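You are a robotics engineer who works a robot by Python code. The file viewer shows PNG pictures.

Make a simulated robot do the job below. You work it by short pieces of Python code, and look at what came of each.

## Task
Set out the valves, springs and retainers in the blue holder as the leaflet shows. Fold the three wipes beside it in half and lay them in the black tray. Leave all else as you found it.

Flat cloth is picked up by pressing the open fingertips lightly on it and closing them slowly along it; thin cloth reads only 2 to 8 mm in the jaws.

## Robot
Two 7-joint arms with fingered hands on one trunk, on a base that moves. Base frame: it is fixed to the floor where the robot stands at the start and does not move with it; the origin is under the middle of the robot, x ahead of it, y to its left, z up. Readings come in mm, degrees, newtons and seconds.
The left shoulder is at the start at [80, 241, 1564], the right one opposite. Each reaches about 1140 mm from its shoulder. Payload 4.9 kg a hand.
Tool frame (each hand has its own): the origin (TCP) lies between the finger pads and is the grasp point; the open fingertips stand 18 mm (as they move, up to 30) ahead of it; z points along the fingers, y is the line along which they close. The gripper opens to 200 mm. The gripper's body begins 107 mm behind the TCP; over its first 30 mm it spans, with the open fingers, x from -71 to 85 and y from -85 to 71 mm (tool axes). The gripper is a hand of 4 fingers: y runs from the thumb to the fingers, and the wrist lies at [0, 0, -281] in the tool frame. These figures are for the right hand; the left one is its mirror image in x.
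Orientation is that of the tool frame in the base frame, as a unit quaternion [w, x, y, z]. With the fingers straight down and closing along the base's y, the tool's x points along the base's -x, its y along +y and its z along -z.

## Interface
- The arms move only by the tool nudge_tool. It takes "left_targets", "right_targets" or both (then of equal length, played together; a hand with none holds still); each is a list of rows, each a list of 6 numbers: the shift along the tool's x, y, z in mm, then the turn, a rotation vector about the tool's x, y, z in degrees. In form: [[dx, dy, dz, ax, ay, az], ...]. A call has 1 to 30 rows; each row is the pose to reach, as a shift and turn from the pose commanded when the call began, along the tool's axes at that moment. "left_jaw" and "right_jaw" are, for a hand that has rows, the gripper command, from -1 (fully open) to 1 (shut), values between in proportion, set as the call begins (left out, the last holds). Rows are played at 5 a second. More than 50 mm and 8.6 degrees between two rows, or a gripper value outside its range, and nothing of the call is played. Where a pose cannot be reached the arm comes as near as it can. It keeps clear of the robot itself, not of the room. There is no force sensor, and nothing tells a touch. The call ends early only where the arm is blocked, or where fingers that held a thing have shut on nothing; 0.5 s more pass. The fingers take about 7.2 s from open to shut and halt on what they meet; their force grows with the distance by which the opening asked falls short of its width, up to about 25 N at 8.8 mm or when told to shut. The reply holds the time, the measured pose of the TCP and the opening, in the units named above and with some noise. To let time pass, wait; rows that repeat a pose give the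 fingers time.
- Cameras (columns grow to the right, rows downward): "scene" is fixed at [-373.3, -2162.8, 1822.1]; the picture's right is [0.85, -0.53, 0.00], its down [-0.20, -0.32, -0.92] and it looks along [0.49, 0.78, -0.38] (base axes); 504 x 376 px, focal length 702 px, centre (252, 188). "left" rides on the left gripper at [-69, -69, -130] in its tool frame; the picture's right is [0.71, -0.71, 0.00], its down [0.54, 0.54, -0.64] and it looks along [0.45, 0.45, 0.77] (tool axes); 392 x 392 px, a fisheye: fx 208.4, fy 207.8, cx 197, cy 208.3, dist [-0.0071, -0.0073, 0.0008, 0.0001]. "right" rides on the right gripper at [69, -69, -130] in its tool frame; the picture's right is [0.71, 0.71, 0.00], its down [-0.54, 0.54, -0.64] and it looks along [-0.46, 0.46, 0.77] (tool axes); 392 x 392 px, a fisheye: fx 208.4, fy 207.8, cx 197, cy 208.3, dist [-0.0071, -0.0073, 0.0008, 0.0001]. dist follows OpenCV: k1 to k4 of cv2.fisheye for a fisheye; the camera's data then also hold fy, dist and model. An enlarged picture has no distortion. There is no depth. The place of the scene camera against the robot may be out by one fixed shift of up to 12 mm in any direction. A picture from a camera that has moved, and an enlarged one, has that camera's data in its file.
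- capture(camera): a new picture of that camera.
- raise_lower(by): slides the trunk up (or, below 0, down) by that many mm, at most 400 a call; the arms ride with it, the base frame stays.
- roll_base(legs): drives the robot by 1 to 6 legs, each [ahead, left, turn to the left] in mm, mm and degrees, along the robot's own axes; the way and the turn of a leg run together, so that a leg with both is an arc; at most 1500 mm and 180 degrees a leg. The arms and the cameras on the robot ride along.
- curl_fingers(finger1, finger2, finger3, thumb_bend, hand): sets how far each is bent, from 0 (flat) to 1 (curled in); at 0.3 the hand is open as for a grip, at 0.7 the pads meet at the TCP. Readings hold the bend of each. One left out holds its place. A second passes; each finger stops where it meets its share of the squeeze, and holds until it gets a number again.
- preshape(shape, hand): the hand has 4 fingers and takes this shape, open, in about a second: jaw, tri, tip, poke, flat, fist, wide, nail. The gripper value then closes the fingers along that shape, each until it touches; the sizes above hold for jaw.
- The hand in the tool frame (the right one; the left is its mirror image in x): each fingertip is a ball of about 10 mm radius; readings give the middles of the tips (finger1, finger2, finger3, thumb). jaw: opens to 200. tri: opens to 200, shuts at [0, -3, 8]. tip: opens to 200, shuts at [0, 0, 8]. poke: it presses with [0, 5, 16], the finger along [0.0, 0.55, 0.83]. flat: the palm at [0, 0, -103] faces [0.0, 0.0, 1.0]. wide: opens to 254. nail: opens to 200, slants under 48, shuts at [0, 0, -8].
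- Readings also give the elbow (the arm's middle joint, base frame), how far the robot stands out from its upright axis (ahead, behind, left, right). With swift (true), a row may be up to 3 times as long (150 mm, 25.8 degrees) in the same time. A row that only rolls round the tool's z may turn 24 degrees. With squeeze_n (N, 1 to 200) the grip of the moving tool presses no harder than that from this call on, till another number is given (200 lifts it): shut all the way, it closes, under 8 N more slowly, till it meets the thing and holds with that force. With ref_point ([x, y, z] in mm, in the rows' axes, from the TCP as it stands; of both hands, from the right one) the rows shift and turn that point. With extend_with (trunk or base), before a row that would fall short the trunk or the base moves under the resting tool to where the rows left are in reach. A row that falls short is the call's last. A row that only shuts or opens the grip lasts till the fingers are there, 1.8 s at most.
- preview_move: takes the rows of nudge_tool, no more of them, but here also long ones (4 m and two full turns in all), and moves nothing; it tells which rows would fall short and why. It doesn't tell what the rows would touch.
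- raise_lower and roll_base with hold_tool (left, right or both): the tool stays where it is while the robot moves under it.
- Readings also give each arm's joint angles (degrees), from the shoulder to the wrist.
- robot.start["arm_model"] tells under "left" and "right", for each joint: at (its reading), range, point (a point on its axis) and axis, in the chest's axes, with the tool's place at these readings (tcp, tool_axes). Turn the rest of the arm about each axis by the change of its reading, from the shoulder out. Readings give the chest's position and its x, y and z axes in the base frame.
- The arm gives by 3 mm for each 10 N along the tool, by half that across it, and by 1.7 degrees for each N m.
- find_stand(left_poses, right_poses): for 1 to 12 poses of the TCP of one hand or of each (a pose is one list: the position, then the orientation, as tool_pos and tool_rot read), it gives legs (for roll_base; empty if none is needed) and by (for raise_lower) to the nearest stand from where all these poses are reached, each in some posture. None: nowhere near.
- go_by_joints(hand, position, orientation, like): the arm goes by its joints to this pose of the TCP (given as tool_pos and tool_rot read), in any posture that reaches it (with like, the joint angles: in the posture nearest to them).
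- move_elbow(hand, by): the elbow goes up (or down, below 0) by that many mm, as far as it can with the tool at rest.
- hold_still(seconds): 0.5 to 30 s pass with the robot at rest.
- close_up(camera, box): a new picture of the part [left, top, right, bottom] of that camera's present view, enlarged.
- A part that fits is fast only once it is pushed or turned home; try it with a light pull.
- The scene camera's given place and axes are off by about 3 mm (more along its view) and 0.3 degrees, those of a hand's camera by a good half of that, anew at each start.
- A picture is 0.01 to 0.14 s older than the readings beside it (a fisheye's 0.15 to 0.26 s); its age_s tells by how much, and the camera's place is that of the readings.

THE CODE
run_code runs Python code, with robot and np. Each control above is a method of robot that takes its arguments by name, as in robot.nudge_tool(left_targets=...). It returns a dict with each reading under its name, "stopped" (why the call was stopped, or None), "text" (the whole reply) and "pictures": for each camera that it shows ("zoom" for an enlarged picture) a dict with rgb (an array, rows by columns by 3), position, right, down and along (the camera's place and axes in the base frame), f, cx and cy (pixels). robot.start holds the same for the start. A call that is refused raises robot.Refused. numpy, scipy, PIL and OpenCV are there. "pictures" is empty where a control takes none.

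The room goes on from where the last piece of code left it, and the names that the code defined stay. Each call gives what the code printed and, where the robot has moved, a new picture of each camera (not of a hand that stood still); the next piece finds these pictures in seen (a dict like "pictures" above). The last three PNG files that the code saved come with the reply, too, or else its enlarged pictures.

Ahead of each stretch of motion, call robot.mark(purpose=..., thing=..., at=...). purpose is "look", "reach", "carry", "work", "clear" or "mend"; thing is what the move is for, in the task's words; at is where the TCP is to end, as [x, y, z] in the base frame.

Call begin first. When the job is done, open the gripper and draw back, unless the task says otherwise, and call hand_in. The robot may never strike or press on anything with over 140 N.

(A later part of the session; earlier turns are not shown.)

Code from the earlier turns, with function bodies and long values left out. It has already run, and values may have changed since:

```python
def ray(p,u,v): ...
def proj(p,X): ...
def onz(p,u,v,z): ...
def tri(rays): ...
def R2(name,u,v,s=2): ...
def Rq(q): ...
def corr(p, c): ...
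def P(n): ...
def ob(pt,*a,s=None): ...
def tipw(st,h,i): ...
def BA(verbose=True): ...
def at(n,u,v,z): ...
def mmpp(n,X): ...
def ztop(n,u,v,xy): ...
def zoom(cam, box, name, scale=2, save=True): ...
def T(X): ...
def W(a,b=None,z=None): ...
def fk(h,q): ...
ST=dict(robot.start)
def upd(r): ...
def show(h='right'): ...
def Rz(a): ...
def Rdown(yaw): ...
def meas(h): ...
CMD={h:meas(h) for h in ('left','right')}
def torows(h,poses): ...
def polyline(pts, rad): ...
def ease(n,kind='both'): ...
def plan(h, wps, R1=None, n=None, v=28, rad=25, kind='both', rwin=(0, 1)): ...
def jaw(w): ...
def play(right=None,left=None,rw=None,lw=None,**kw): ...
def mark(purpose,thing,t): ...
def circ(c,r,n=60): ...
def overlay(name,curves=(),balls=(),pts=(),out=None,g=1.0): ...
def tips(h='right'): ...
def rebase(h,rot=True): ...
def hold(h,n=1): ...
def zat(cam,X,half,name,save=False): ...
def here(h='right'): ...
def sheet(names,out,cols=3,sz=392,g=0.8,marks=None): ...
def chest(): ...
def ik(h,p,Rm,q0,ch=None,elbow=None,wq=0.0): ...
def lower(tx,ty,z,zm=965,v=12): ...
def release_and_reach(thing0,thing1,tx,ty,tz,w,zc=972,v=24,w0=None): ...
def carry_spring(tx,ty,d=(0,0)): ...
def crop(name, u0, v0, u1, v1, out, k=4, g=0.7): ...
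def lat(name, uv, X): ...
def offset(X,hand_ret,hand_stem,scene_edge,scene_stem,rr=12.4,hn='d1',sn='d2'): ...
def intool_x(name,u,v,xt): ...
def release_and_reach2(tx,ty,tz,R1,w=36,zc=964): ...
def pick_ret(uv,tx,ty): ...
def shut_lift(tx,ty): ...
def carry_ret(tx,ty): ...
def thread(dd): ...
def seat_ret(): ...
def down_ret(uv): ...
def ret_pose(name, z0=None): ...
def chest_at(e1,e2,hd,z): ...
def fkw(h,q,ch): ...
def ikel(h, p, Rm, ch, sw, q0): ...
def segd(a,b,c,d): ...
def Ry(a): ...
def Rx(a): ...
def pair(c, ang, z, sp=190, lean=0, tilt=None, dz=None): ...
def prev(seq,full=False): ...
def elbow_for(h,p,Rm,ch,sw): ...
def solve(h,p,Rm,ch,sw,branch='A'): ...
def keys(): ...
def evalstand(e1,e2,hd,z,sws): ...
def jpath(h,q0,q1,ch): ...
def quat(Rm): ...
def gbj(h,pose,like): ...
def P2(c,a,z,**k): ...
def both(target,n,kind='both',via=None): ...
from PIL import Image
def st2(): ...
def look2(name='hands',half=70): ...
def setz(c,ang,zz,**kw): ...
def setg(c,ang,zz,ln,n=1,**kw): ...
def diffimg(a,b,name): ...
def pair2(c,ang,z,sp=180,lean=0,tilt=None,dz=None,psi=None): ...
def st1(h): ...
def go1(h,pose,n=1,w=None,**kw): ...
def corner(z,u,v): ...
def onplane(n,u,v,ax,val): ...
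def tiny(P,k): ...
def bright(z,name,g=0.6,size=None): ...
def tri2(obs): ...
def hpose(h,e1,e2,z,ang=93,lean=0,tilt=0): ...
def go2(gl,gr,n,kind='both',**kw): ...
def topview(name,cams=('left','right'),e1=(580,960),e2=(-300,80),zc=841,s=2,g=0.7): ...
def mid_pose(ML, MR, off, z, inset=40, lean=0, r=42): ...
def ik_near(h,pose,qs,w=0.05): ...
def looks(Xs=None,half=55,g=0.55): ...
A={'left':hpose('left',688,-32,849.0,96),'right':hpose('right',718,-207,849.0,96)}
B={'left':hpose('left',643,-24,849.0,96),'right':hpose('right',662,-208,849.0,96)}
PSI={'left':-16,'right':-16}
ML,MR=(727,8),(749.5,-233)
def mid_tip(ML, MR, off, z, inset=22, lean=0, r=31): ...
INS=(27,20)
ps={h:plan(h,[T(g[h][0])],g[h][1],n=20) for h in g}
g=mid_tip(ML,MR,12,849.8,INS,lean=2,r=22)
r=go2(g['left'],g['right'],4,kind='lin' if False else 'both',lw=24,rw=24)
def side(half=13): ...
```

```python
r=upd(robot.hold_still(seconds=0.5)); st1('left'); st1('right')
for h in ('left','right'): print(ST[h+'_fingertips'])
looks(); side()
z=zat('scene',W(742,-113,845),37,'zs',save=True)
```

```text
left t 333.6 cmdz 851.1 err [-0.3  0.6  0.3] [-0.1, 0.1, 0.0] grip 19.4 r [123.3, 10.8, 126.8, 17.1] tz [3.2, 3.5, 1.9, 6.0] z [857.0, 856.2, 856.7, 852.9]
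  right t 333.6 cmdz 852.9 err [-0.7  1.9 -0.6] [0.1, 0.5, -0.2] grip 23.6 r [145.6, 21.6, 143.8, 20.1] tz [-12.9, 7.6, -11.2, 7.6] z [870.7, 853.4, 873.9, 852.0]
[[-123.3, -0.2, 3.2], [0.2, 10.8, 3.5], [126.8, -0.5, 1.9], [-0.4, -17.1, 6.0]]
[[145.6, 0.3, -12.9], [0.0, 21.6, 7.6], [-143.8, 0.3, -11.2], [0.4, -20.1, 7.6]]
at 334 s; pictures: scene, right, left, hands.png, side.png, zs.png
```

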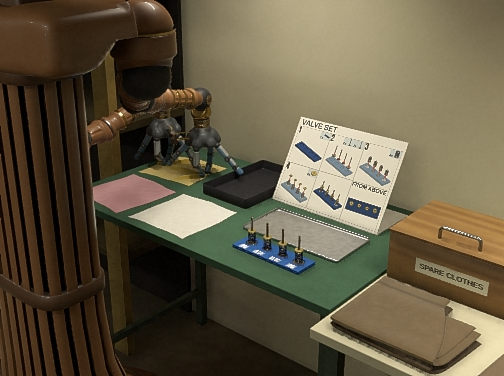

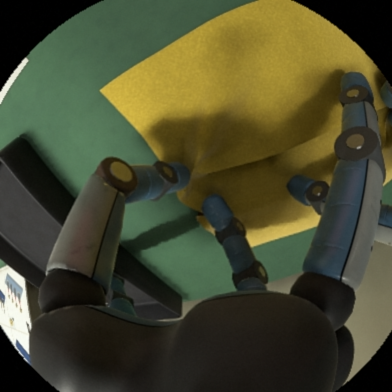

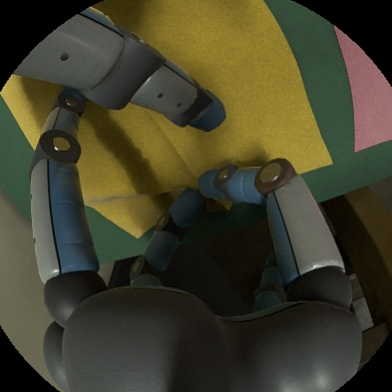

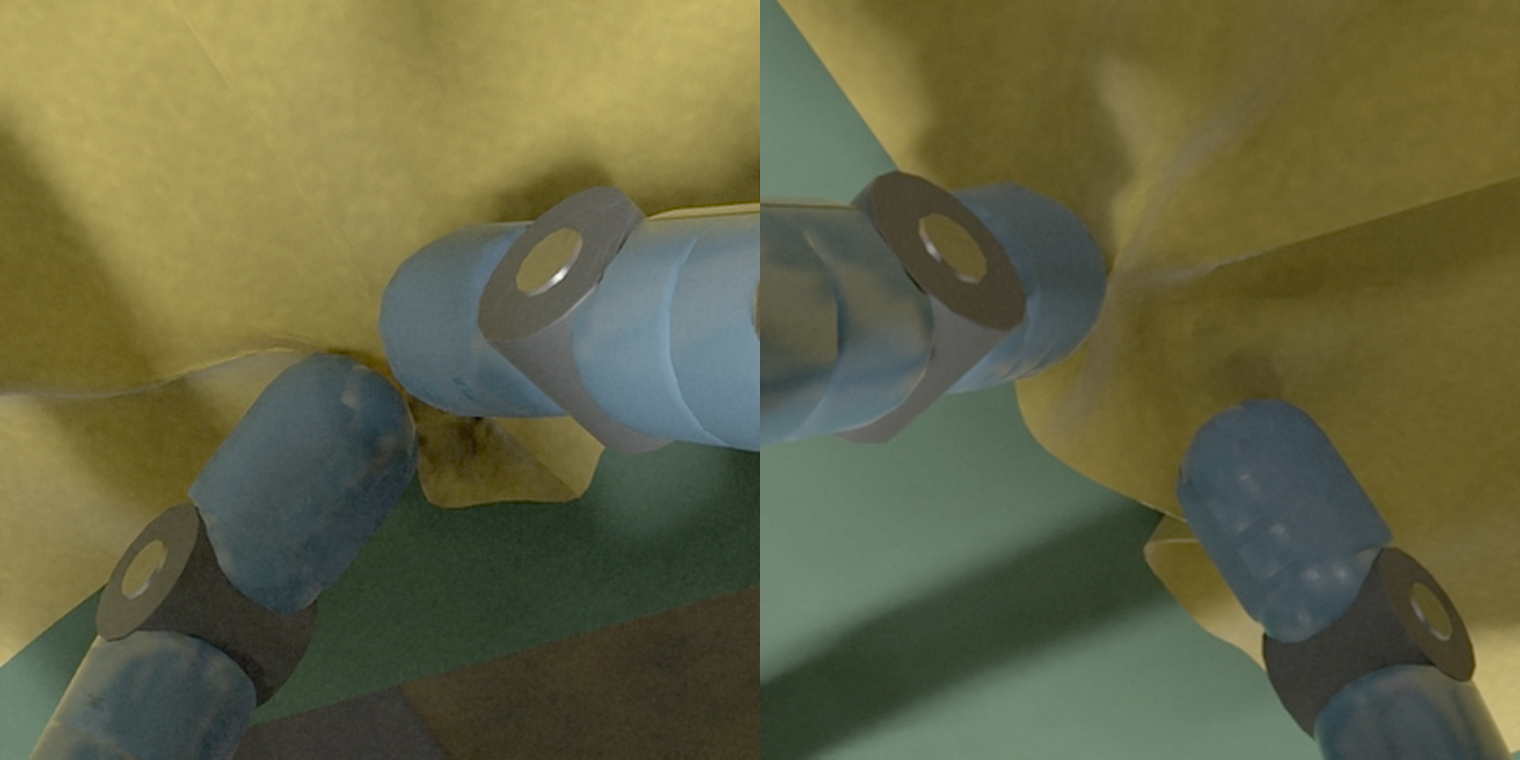

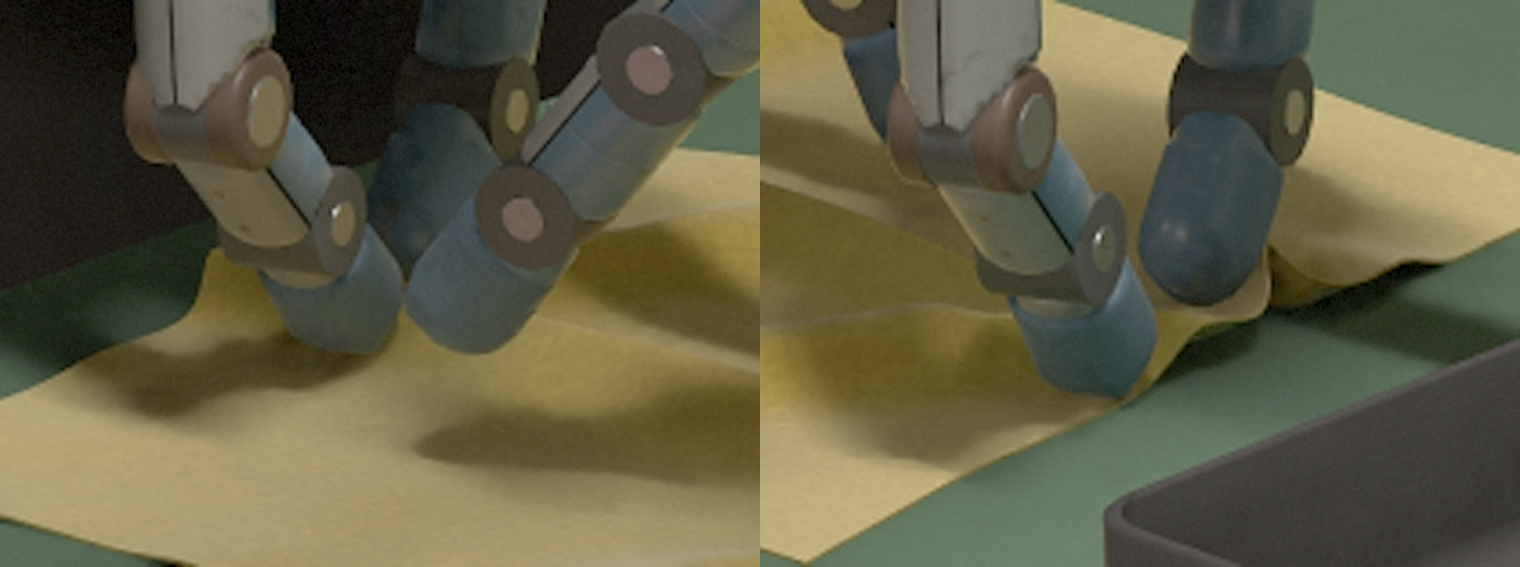

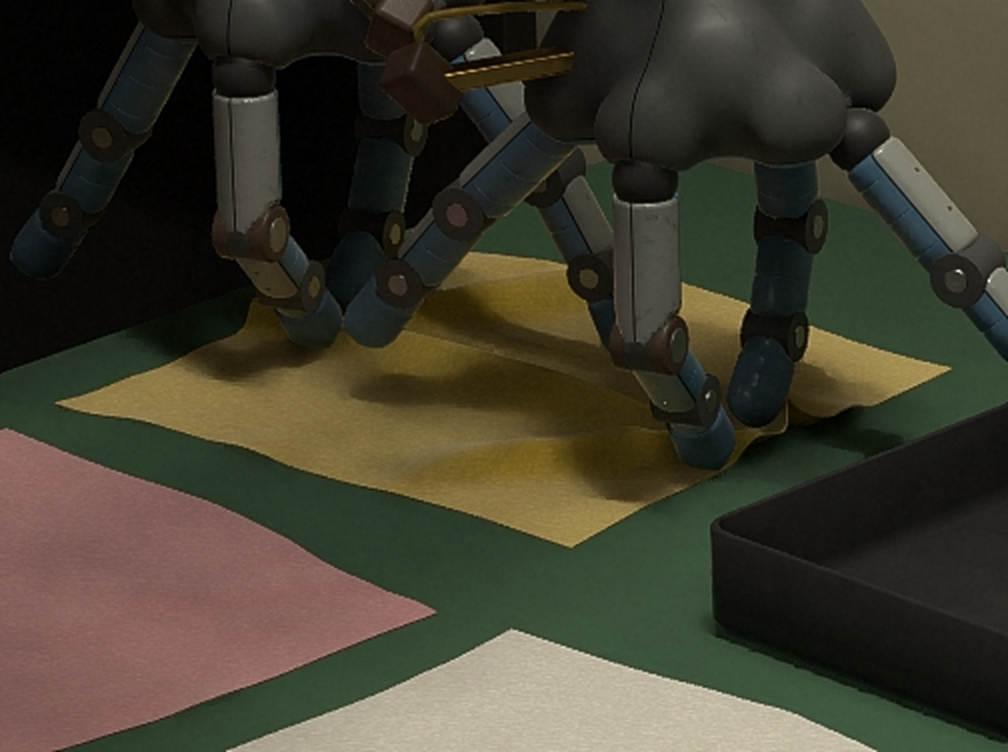

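```python
mark('work','yellow wipe',(758,-115,858))
gl=hpose('left',741,-17,851.5,95.3,1); gr=hpose('right',775,-210,858,95.3,2)
pr=plan('right',[T(CMD['right'][0]+np.array([0,0,5.])),T(gr[0])],gr[1],n=6,rad=3)
r=play(right=pr,rw=56,squeeze_n=5); st1('left'); st1('right')
gl=hpose('left',741,-17,850.3,95.3,0); gr=hpose('right',775,-210,851.0,95.3,1.5)
r=go2(gl,gr,2)
r=go2(hpose('left',741,-17,850.2,95.3,0),hpose('right',775,-210,850.2,95.3,0),8,lw=0,rw=0,squeeze_n=5)
for h in ('left','right'): print(ST[h+'_fingertips'])
looks(); side(); topview('top')
```

```text
right t 335.2 T [ 774.1 -208.8  865.3] err [-0.6  1.3 -0.7] rot err [0.25, 0.48, 0.49] grip 57.0
  left t 335.2 cmdz 851.1 err [-0.2  0.2  0.5] [0.0, 0.0, 0.0] grip 17.3 r [138.9, 15.8, 140.3, 19.6] tz [-7.0, 8.2, -7.3, 6.5] z [867.6, 851.9, 865.9, 852.5]
  right t 335.2 cmdz 858.0 err [-0.6  1.3 -0.7] [0.2, 0.5, -0.5] grip 57.0 r [146.2, 37.5, 145.9, 38.6] tz [-12.3, 7.9, -13.8, 8.7] z [877.4, 858.5, 879.3, 855.5]
  left t 336.2 cmdz 850.3 err [-0.1  0.5  1. ] [0.1, -0.1, 0.0] grip 18.2 r [145.1, 16.0, 139.3, 19.6] tz [-11.8, 6.6, -7.3, 6.5] z [871.2, 852.7, 866.5, 852.8]
  right t 336.2 cmdz 851.0 err [-0.6  1.5  0.9] [0.2, 0.2, -0.6] grip 57.2 r [146.2, 37.5, 146.7, 38.6] tz [-12.3, 7.9, -13.5, 8.7] z [871.5, 852.8, 874.1, 850.3]
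  left t 340.4 cmdz 850.2 err [-0.2  0.4  0.3] [0.1, -0.1, 0.0] grip 15.6 r [122.2, 8.8, 130.4, 13.9] tz [2.9, 3.7, 0.5, 5.4] z [855.7, 854.8, 857.9, 853.1]
  right t 340.4 cmdz 850.2 err [0.4 0.  0.8] [-0.3, -0.5, -0.2] grip 10.9 r [121.0, 7.4, 142.3, 26.1] tz [4.0, 4.9, -11.2, 6.1] z [853.9, 854.1, 871.5, 852.8]
[[-122.2, 0.0, 2.9], [0.2, 8.8, 3.7], [130.4, -0.8, 0.5], [-0.5, -13.9, 5.4]]
[[121.0, 0.0, 4.0], [0.6, -7.4, 4.9], [-142.3, -0.5, -11.2], [-0.8, -26.1, 6.1]]
at 340 s; pictures: scene, right, left, hands.png, side.png, top.png
```

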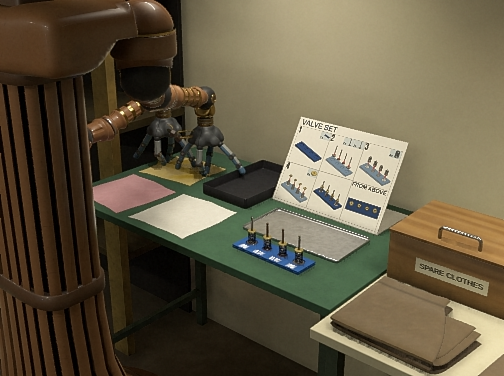

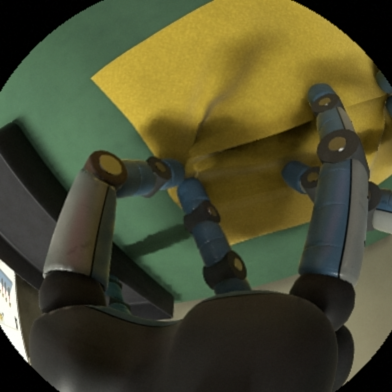

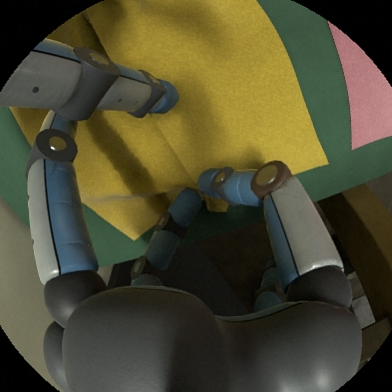

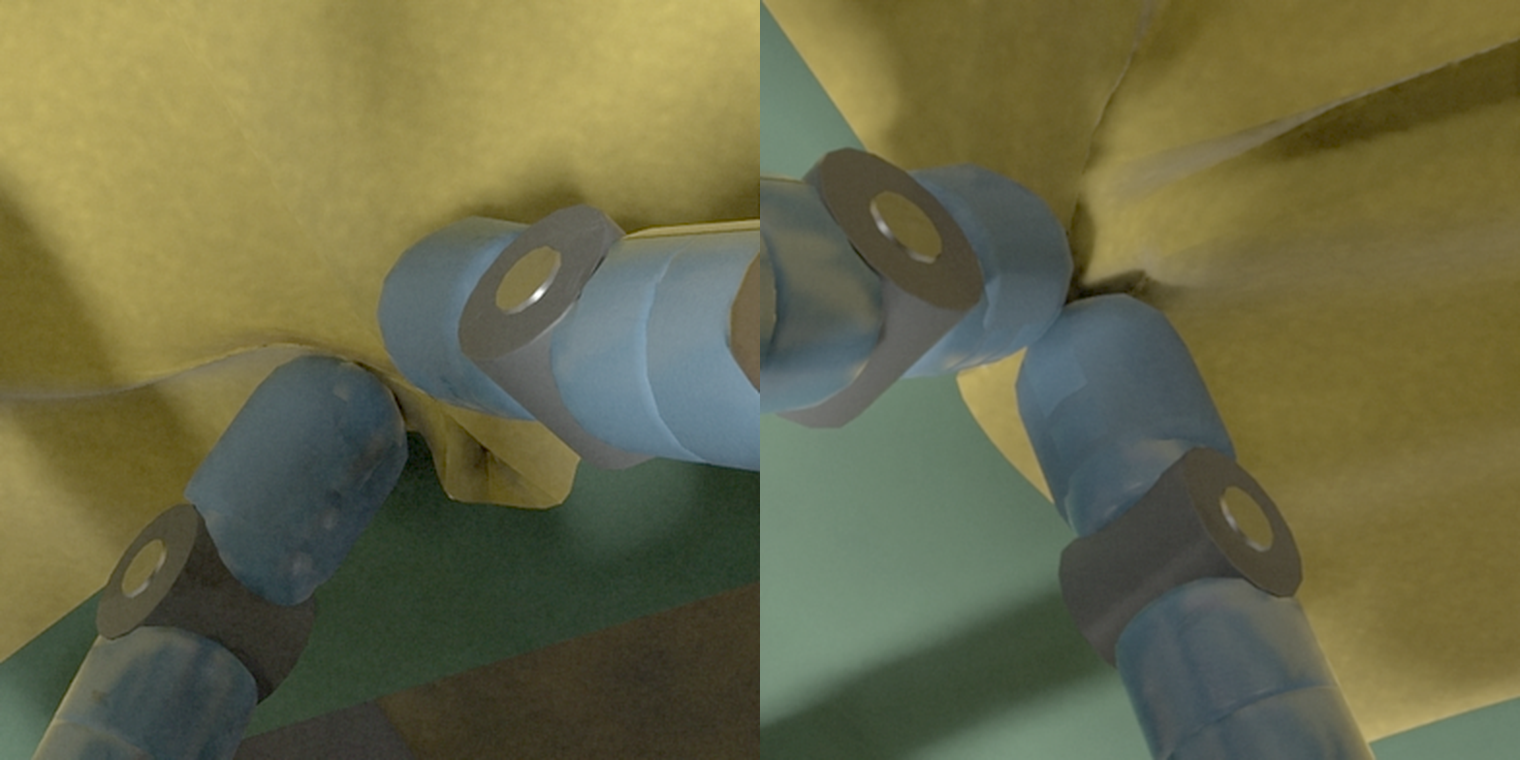

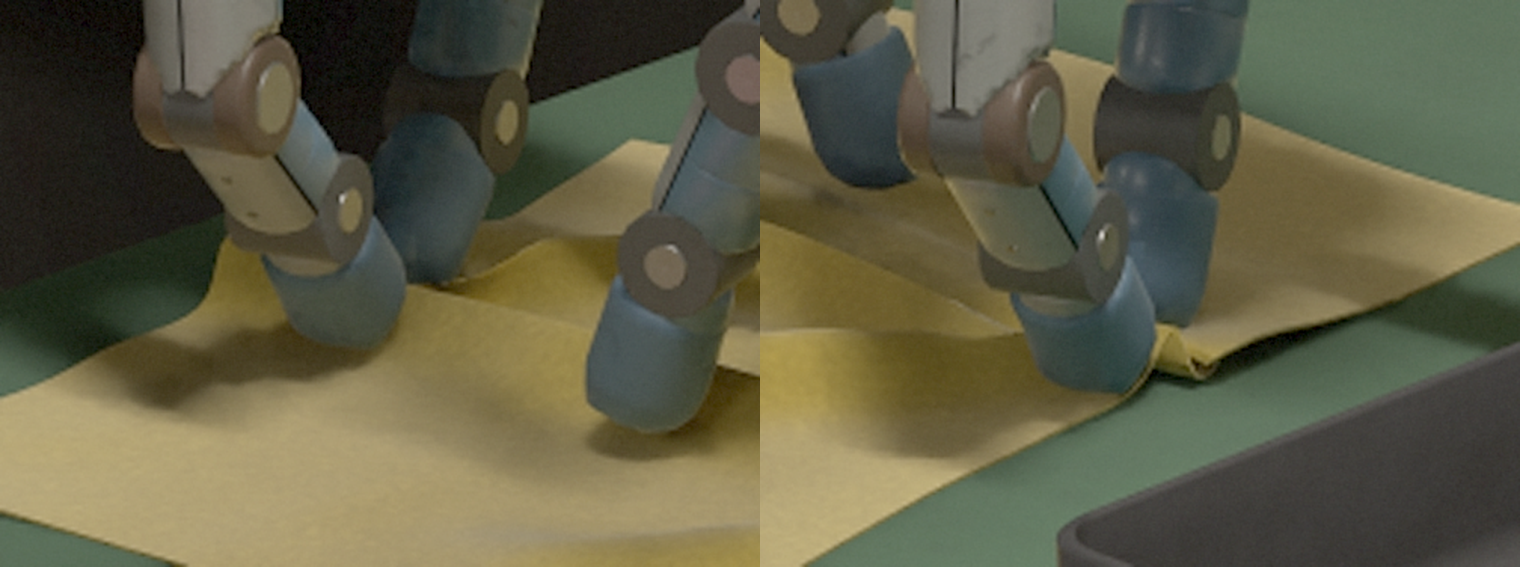

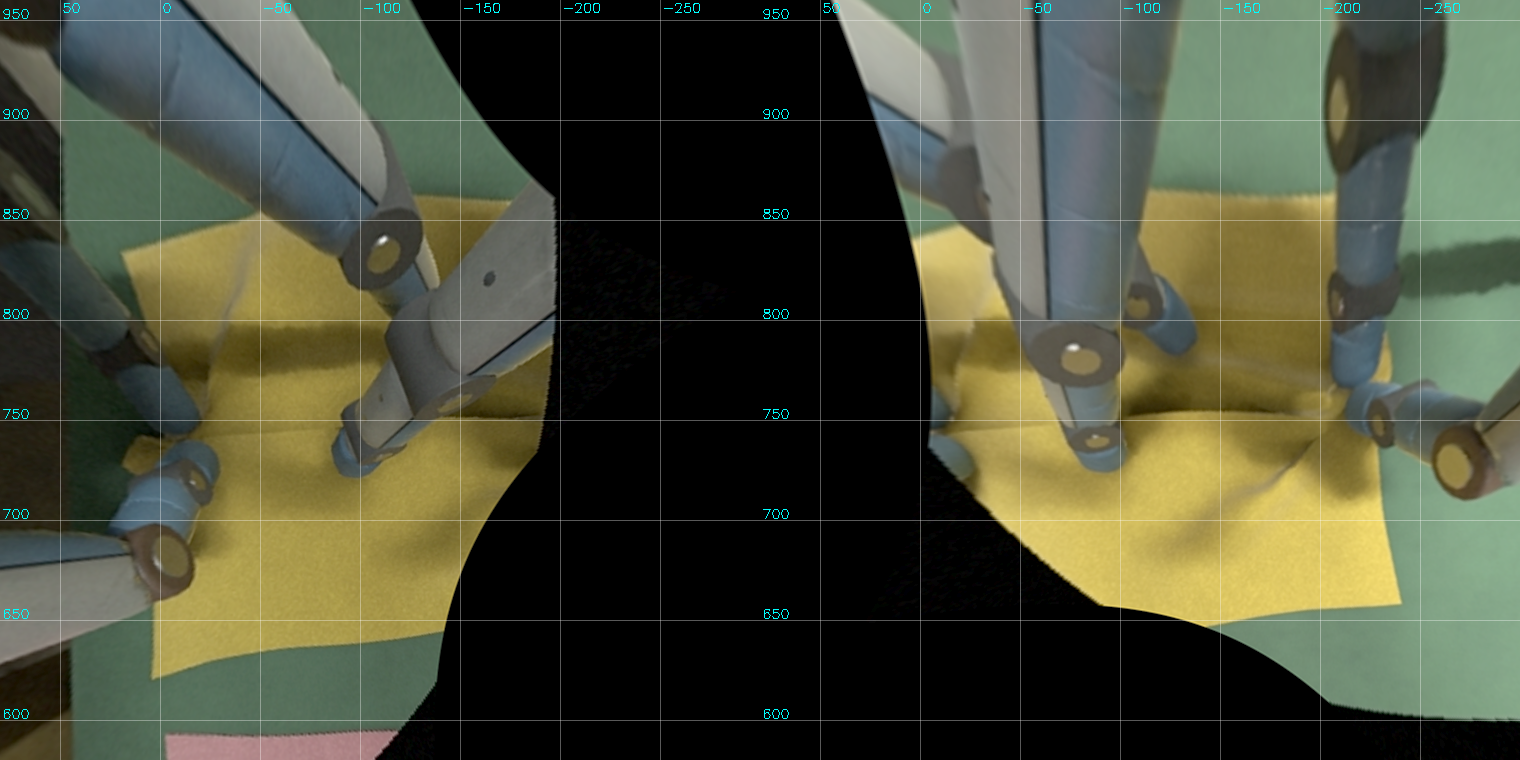

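```python
mark('carry','yellow wipe',(750,-115,880))
r=go2(hpose('left',741,-17,872,95.3,0),hpose('right',775,-210,872,95.3,0),6)
for h in ('left','right'): print(ST[h+'_fingertips'])
looks(); side(16)
z=zat('scene',W(742,-113,845),37,'zs',save=True)
```

```text
STOPPED: stopped in row 6 (left hand): the held thing left the tool; the commanded pose is now the measured one
right t 341.8 T [ 774.7 -208.3  878.4] err [-0.3  1.7 -1.6] rot err [0.46, 0.15, 0.23] grip 9.7
left t 341.8 T [740.7 -16.3 879. ] err [-0.3  0.7 -1. ] rot err [-0.1, 0.05, -0.03] grip 0.0
time_s: 341.8
left_tool_pos: [717.3, 185.4, 879.0]
left_tool_rot: [0.0, 0.446, 0.895, -0.001]
left_grip_width: 0.0
left_shape: tip
left_bend: [0.0, 0.7, 0.0, 0.7]
left_fingertips: [[-146.7, 0.6, -12.7], [0.1, 8.0, 9.3], [141.8, -0.1, -10.7], [-0.1, -8.9, 9.3]]
left_joint angles: [42.0, 33.5, -39.5,
  left t 341.8 cmdz 871.0 err [0. 0. 0.] [0.0, 0.0, 0.0] grip 0.0 r [146.7, 8.0, 141.8, 8.9] tz [-12.7, 9.3, -10.7, 9.3] z [891.8, 869.7, 889.6, 869.7]
  right t 341.8 cmdz 870.4 err [0. 0. 0.] [0.0, 0.0, 0.0] grip 9.7 r [121.0, 7.4, 129.1, 25.0] tz [4.0, 4.9, -0.9, 6.9] z [875.4, 873.5, 878.3, 871.4]
[[-146.7, 0.6, -12.7], [0.1, 8.0, 9.3], [141.8, -0.1, -10.7], [-0.1, -8.9, 9.3]]
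[[121.0, 0.0, 4.0], [0.6, -7.4, 4.9], [-129.1, 0.6, -0.9], [0.0, -25.0, 6.9]]
at 343 s; pictures: scene, right, left, hands.png, side.png, zs.png
```

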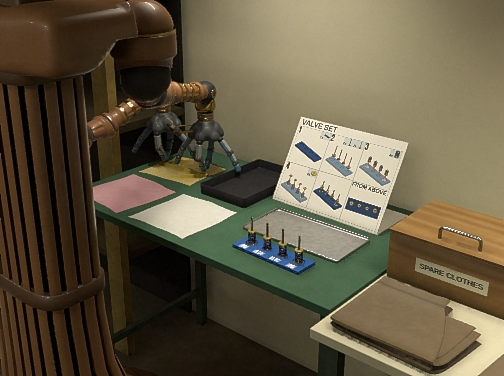

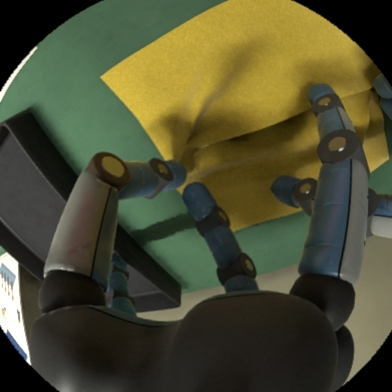

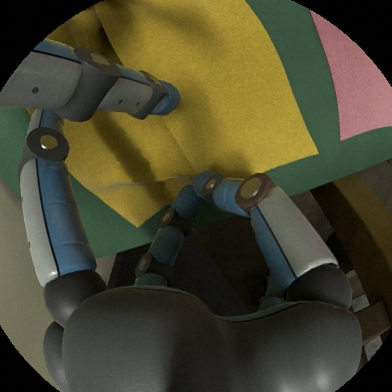

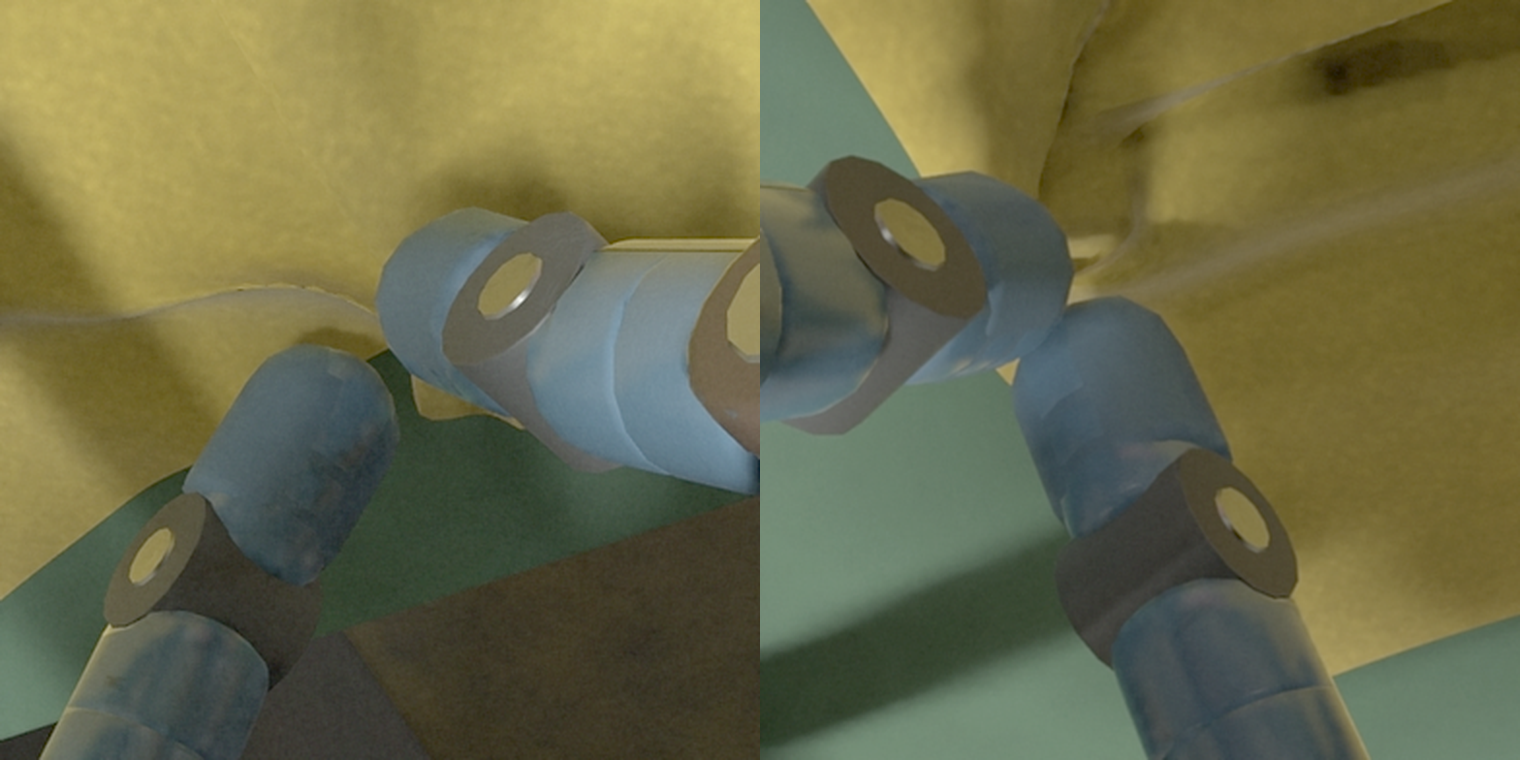

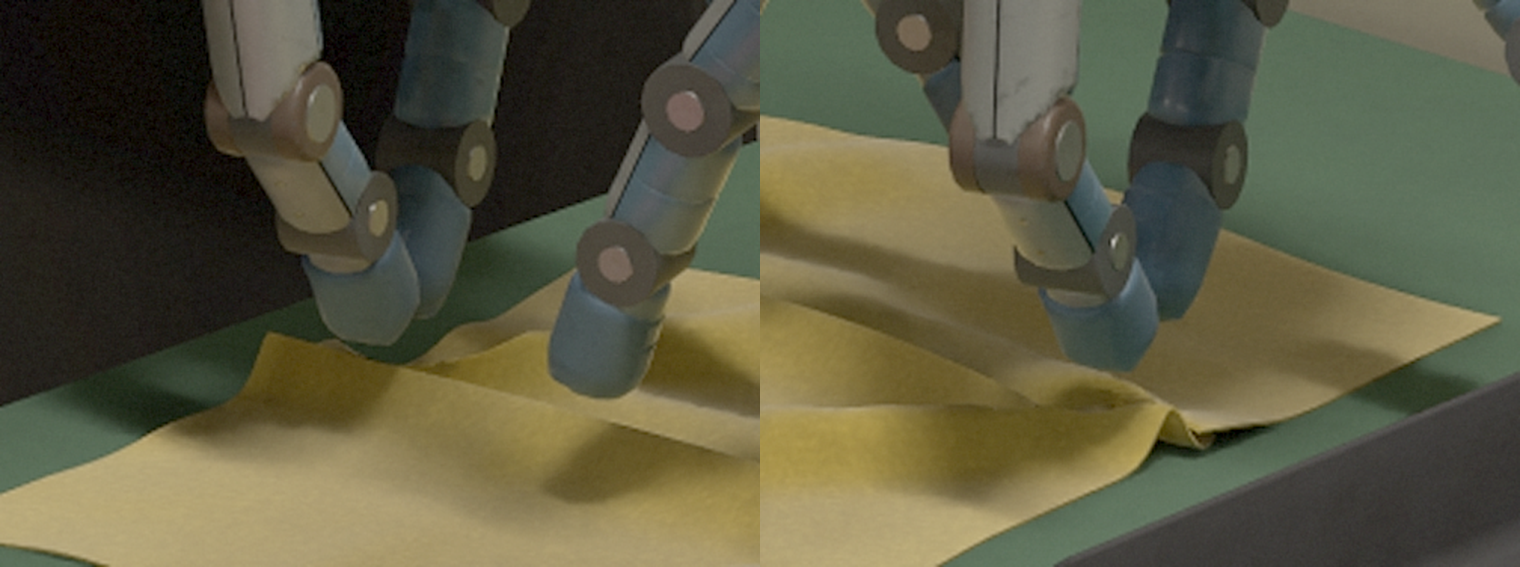

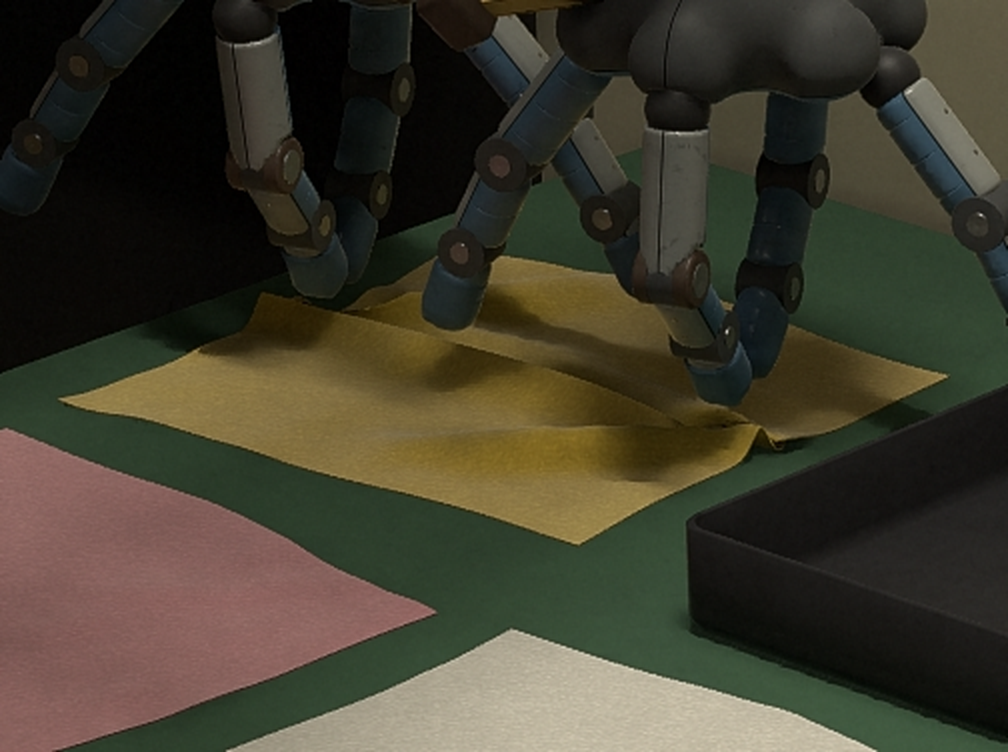

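```python
z=zoom('left',[40,10,340,310],'zl2',save=False); bright(z,'zl2',0.75)
z=zoom('right',[92,10,392,310],'zr',save=False); bright(z,'zr',0.75)
z=zat('scene',W(745,-113,850),24,'zs'); bright(z,'zs',0.7)
```

```text
at 345 s; pictures: zl2.png, zr.png, zs.png
```

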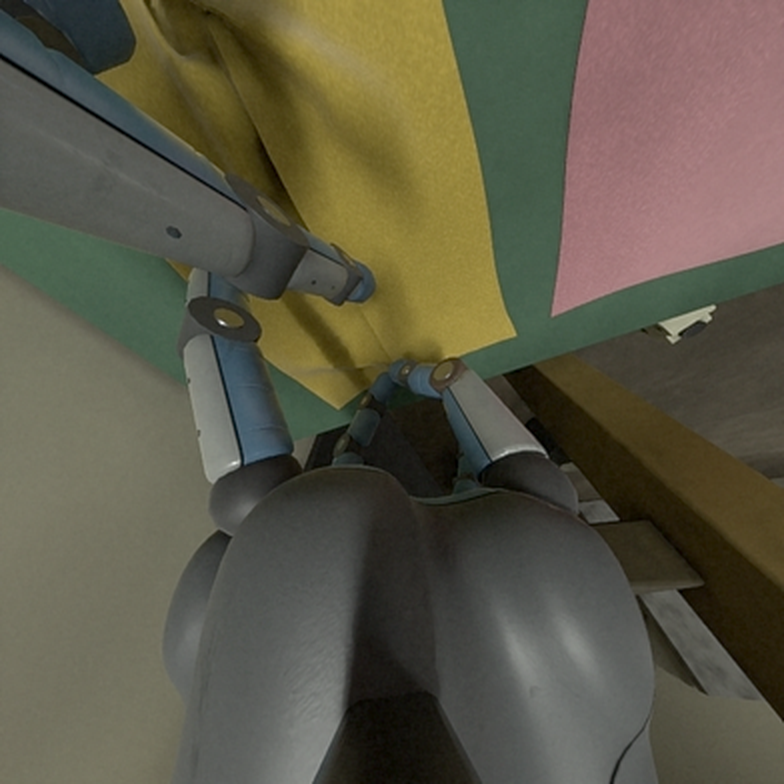

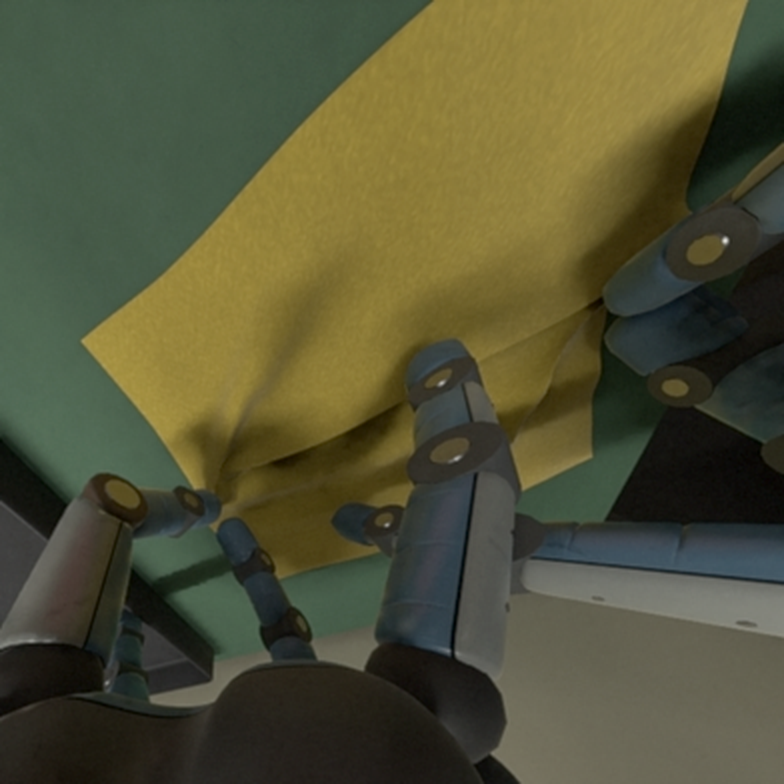

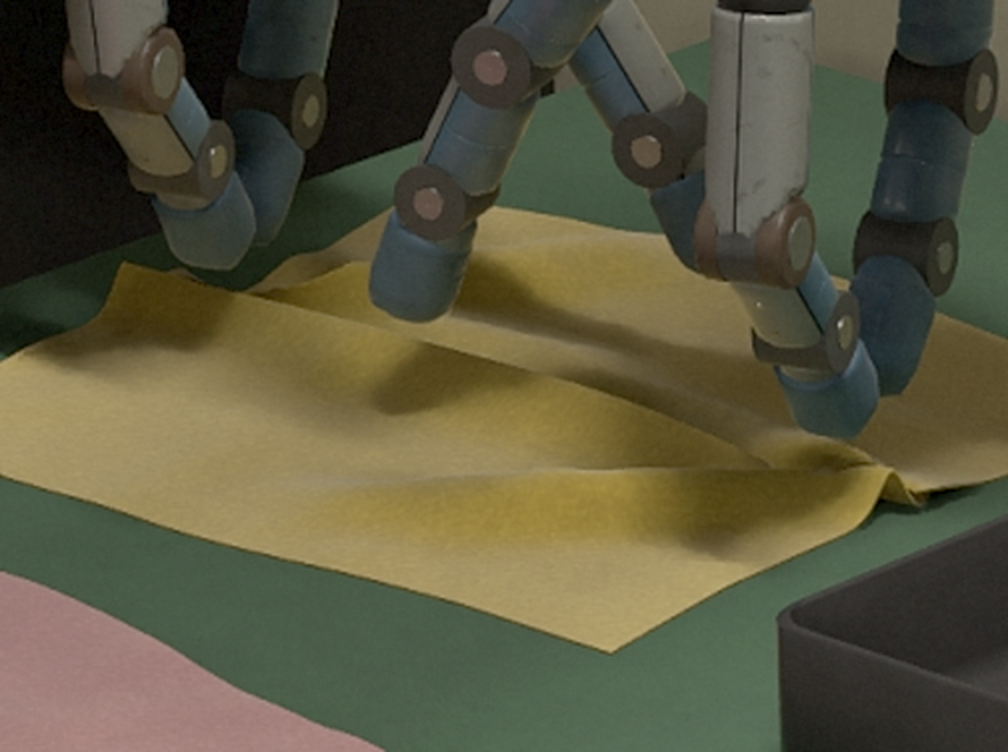

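```python
def curve3d(na,pa,nb,pb):
    # points pa in picture na against polyline pb in picture nb
    pb=np.array(pb,float); t=np.linspace(0,len(pb)-1,400); dense=np.c_[np.interp(t,range(len(pb)),pb[:,0]),np.interp(t,range(len(pb)),pb[:,1])]
    out=[]
    for u,v in pa:
        best=None
        for zc in np.arange(838,885,0.25):
            X=at(na,u,v,zc); uv=proj(P(nb),X)*2; d=np.min(np.linalg.norm(dense-uv,axis=1))
            if best is None or d<best[0]: best=(d,T(X))
        out.append(best); print((u,v),best[1].round(1),round(best[0],1))
    return out
_=curve3d('zs',[(122,263),(230,293),(330,317),(430,343),(550,377),(650,410),(740,450)],'zr',[(680,268),(600,303),(540,333),(480,363),(405,402),(330,440),(265,466),(225,480)])
print('corners',T(at('zs',612,652,841)),T(at('zr',82,341,841)),T(at('zl2',515,335,841)),T(at('zl2',340,409,841)),T(at('zr',592,457,841)))
print('right apex',[T(at('zs',888,468,zc)).round(0).tolist() for zc in (850,854,858)],T(at('zs',870,520,841)))
```

```text
(122, 263) [746.3  29.3 843.8] 32.3
(230, 293) [741.4 -17.2 848.8] 0.2
(330, 317) [743.6 -51.8 850.5] 0.2
(430, 343) [746.5 -85.  851.2] 0.2
(550, 377) [ 750.3 -123.9  851.2] 0.3
(650, 410) [ 751.6 -157.6  851. ] 0.4
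(740, 450) [ 751.7 -188.7  848.8] 0.3
corners [ 656.3 -244.4  841. ] [ 658.4 -239.9  841. ] [622.3   3.  841. ] [831.   19.8 841. ] [835.2  21.2 841. ]
right apex [[765.0, -226.0, 850.0], [758.0, -233.0, 854.0], [751.0, -240.0, 858.0]] [ 754.2 -230.1  841. ]
at 345 s; pictures: none, as the robot has not moved
```

```python
import time
for h in ('left','right'): rebase(h)
mark('mend','yellow wipe',(660,-118,858))
A={'left':hpose('left',668,-22,849.0,95.3),'right':hpose('right',694,-216,849.0,95.3)}
B={'left':hpose('left',635,-23,849.0,95.3),'right':hpose('right',650,-218,849.0,95.3)}
print(prev([A,B]))
ps={h:plan(h,[T(A[h][0]+np.array([0,0,22.])),T(A[h][0]+np.array([0,0,8.]))],A[h][1],n=6,rad=12) for h in A}
t0=time.time()
r=play(left=ps['left'],right=ps['right'],lw=20,rw=20,squeeze_n=5); st1('left'); st1('right'); print(time.time()-t0)
if not r['stopped']:
    ps={h:plan(h,[T(A[h][0])],A[h][1],n=2) for h in A}
    for h in A:
        keep=CMD[h]; CMD[h]=A[h]; ps[h]+=plan(h,[T(B[h][0])],n=10); CMD[h]=keep
    t0=time.time()
    r=play(left=ps['left'],right=ps['right']); st1('left'); st1('right'); print(time.time()-t0)
topview('top')
z=zat('scene',W(742,-113,845),37,'zs',save=True)
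```

```text
every row is in reach
right t 347.1 T [ 693.1 -216.8  865.4] err [-0.9 -0.8  0.4] rot err [0.1, -0.05, 0.33] grip 18.8
left t 347.1 T [668.5 -22.2 864.7] err [ 0.5 -0.2 -0.3] rot err [-0.1, 0.05, -0.03] grip 20.0
  left t 347.1 cmdz 857.0 err [ 0.5 -0.2 -0.3] [0.1, -0.1, 0.0] grip 20.0 r [146.7, 19.6, 146.3, 20.5] tz [-12.7, 7.8, -12.3, 7.4] z [877.5, 856.9, 876.9, 857.3]
  right t 347.1 cmdz 857.0 err [-0.9 -0.8  0.4] [-0.1, 0.1, -0.3] grip 18.8 r [145.9, 19.8, 145.4, 20.0] tz [-12.1, 7.0, -12.5, 9.1] z [877.6, 858.4, 877.8, 856.3]
1.4821867942810059
right t 349.9 T [ 651.7 -219.1  858.9] err [ 1.7 -1.1  1.9] rot err [0.15, -0.2, 0.23] grip 19.8
left t 349.9 T [639.8 -24.1 859.6] err [ 4.8 -1.1  2.6] rot err [0.31, 0.36, -3.0] grip 21.2
  left t 349.9 cmdz 849.0 err [ 4.8 -1.1  2.6] [0.1, 0.5, 3.0] grip 21.2 r [146.7, 19.6, 142.7, 18.6] tz [-12.7, 7.8, -10.9, 8.6] z [871.1, 851.8, 871.6, 851.0]
  right t 349.9 cmdz 849.0 err [ 1.7 -1.1  1.9] [-0.3, -0.0, -0.2] grip 19.8 r [145.9, 19.8, 145.4, 17.5] tz [-12.1, 7.0, -12.5, 7.5] z [871.0, 852.0, 871.4, 851.3]
5.3344199657440186
at 350 s; pictures: scene, right, left, top.png, zs.png
```

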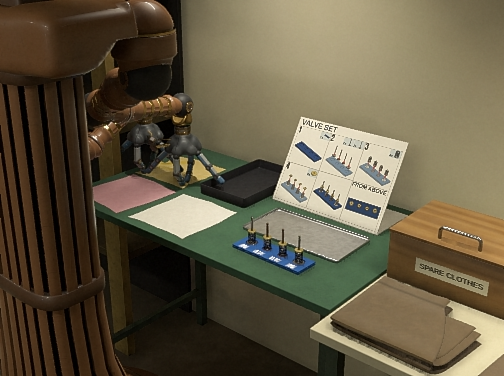

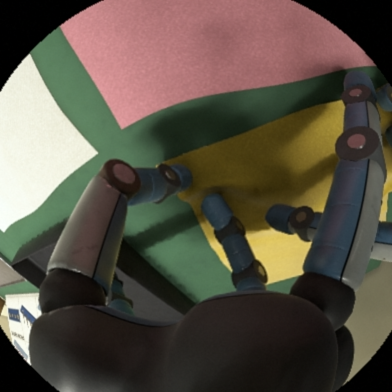

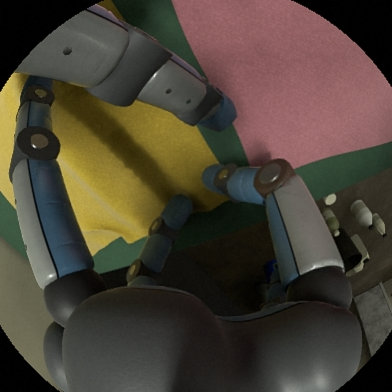

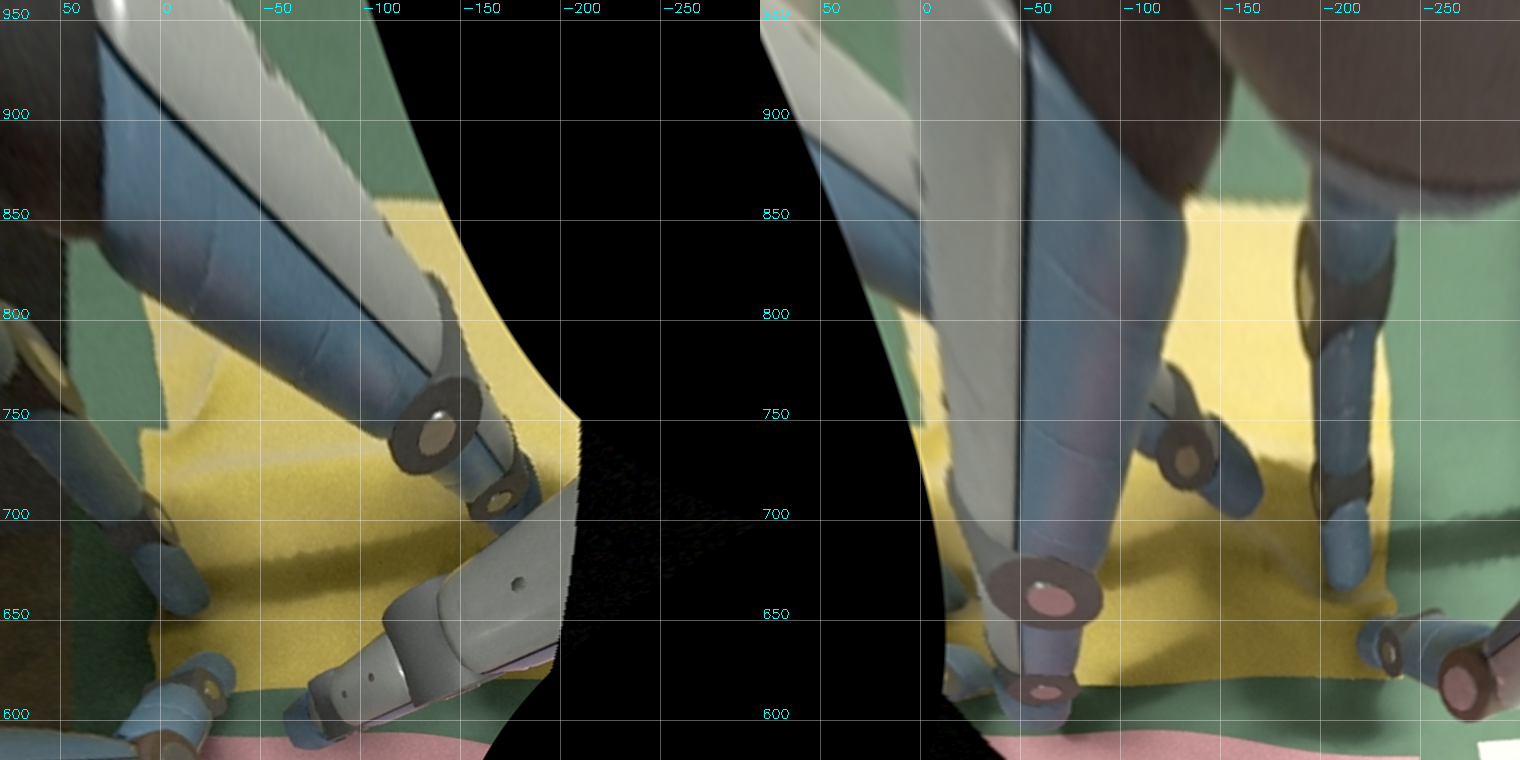

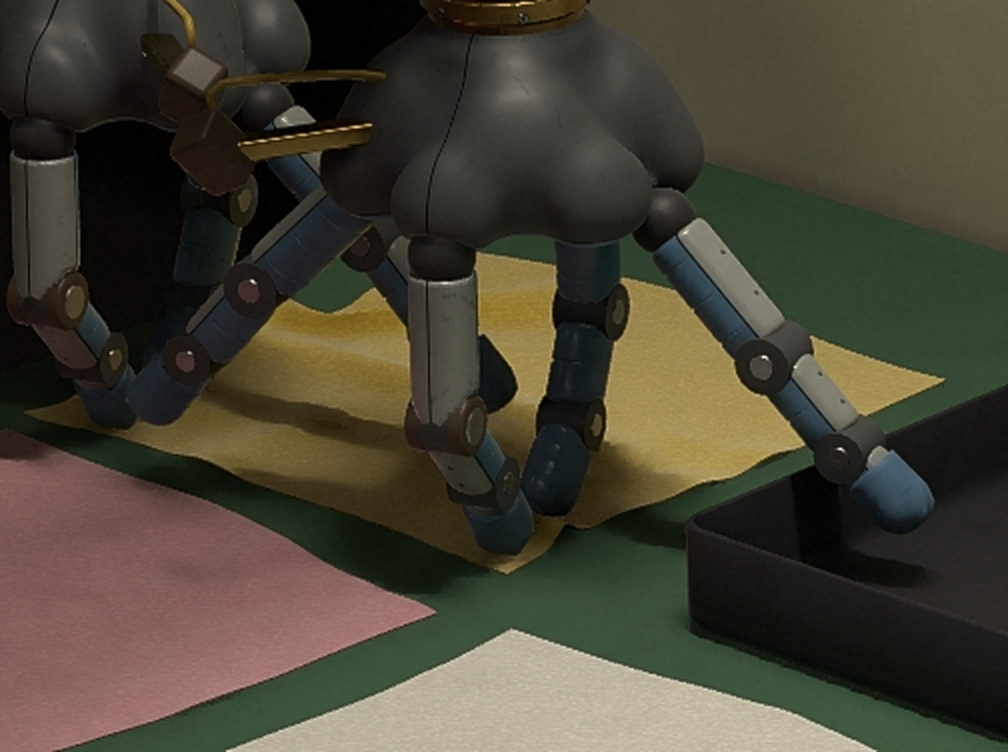

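```python
def hpose(h,e1,e2,z,ang=93,lean=0,tilt=0,psi=None,tz=8):
    Rm=Rdown(ang-180)@Ry(tilt)@Rz(PSI[h] if psi is None else psi)@Rx(-lean)
    return (W(e1,e2,z)-tz*Rm[:,2],Rm)
mark('mend','yellow wipe',(735,-115,895))
g={'left':hpose('left',728,-18,887,95.3),'right':hpose('right',748,-214,887,95.3)}
ps={}
for h in g:
    p0=CMD[h][0]; first=(p0+np.array([0,0,7.])+(W(7,0,0)-W(0,0,0))*(h=='left'),CMD[h][1])
    keep=CMD[h]; CMD[h]=first
    ps[h]=[first]+plan(h,[T(first[0]+np.array([0,0,24.])+W(20,0,0)-W(0,0,0)),T(g[h][0])],g[h][1],n=6,rad=15); CMD[h]=keep
r=play(left=ps['left'],right=ps['right'])
for h in ('right','left'): r=upd(robot.preshape(shape='nail',hand=h)); print(ST[h+'_fingertips'])
topview('top')
z=zat('scene',W(742,-113,845),37,'zs',save=True)
```

```text
right t 351.8 T [ 747.7 -214.5  895.9] err [-0.3 -0.5  0.9] rot err [0.0, 0.0, -0.13] grip 20.4
left t 351.8 T [728.1 -17.9 895.4] err [0.1 0.1 0.4] rot err [-0.15, 0.2, -0.03] grip 21.0
[[145.9, 0.0, -12.1], [0.1, 108.0, 9.0], [-145.4, -0.7, -12.5], [-0.2, -107.3, 8.6]]
[[-146.7, 0.6, -12.7], [-0.2, 108.0, 9.7], [145.8, 1.2, -13.0], [0.7, -107.1, 9.2]]
at 354 s; pictures: scene, right, left, top.png, zs.png
```

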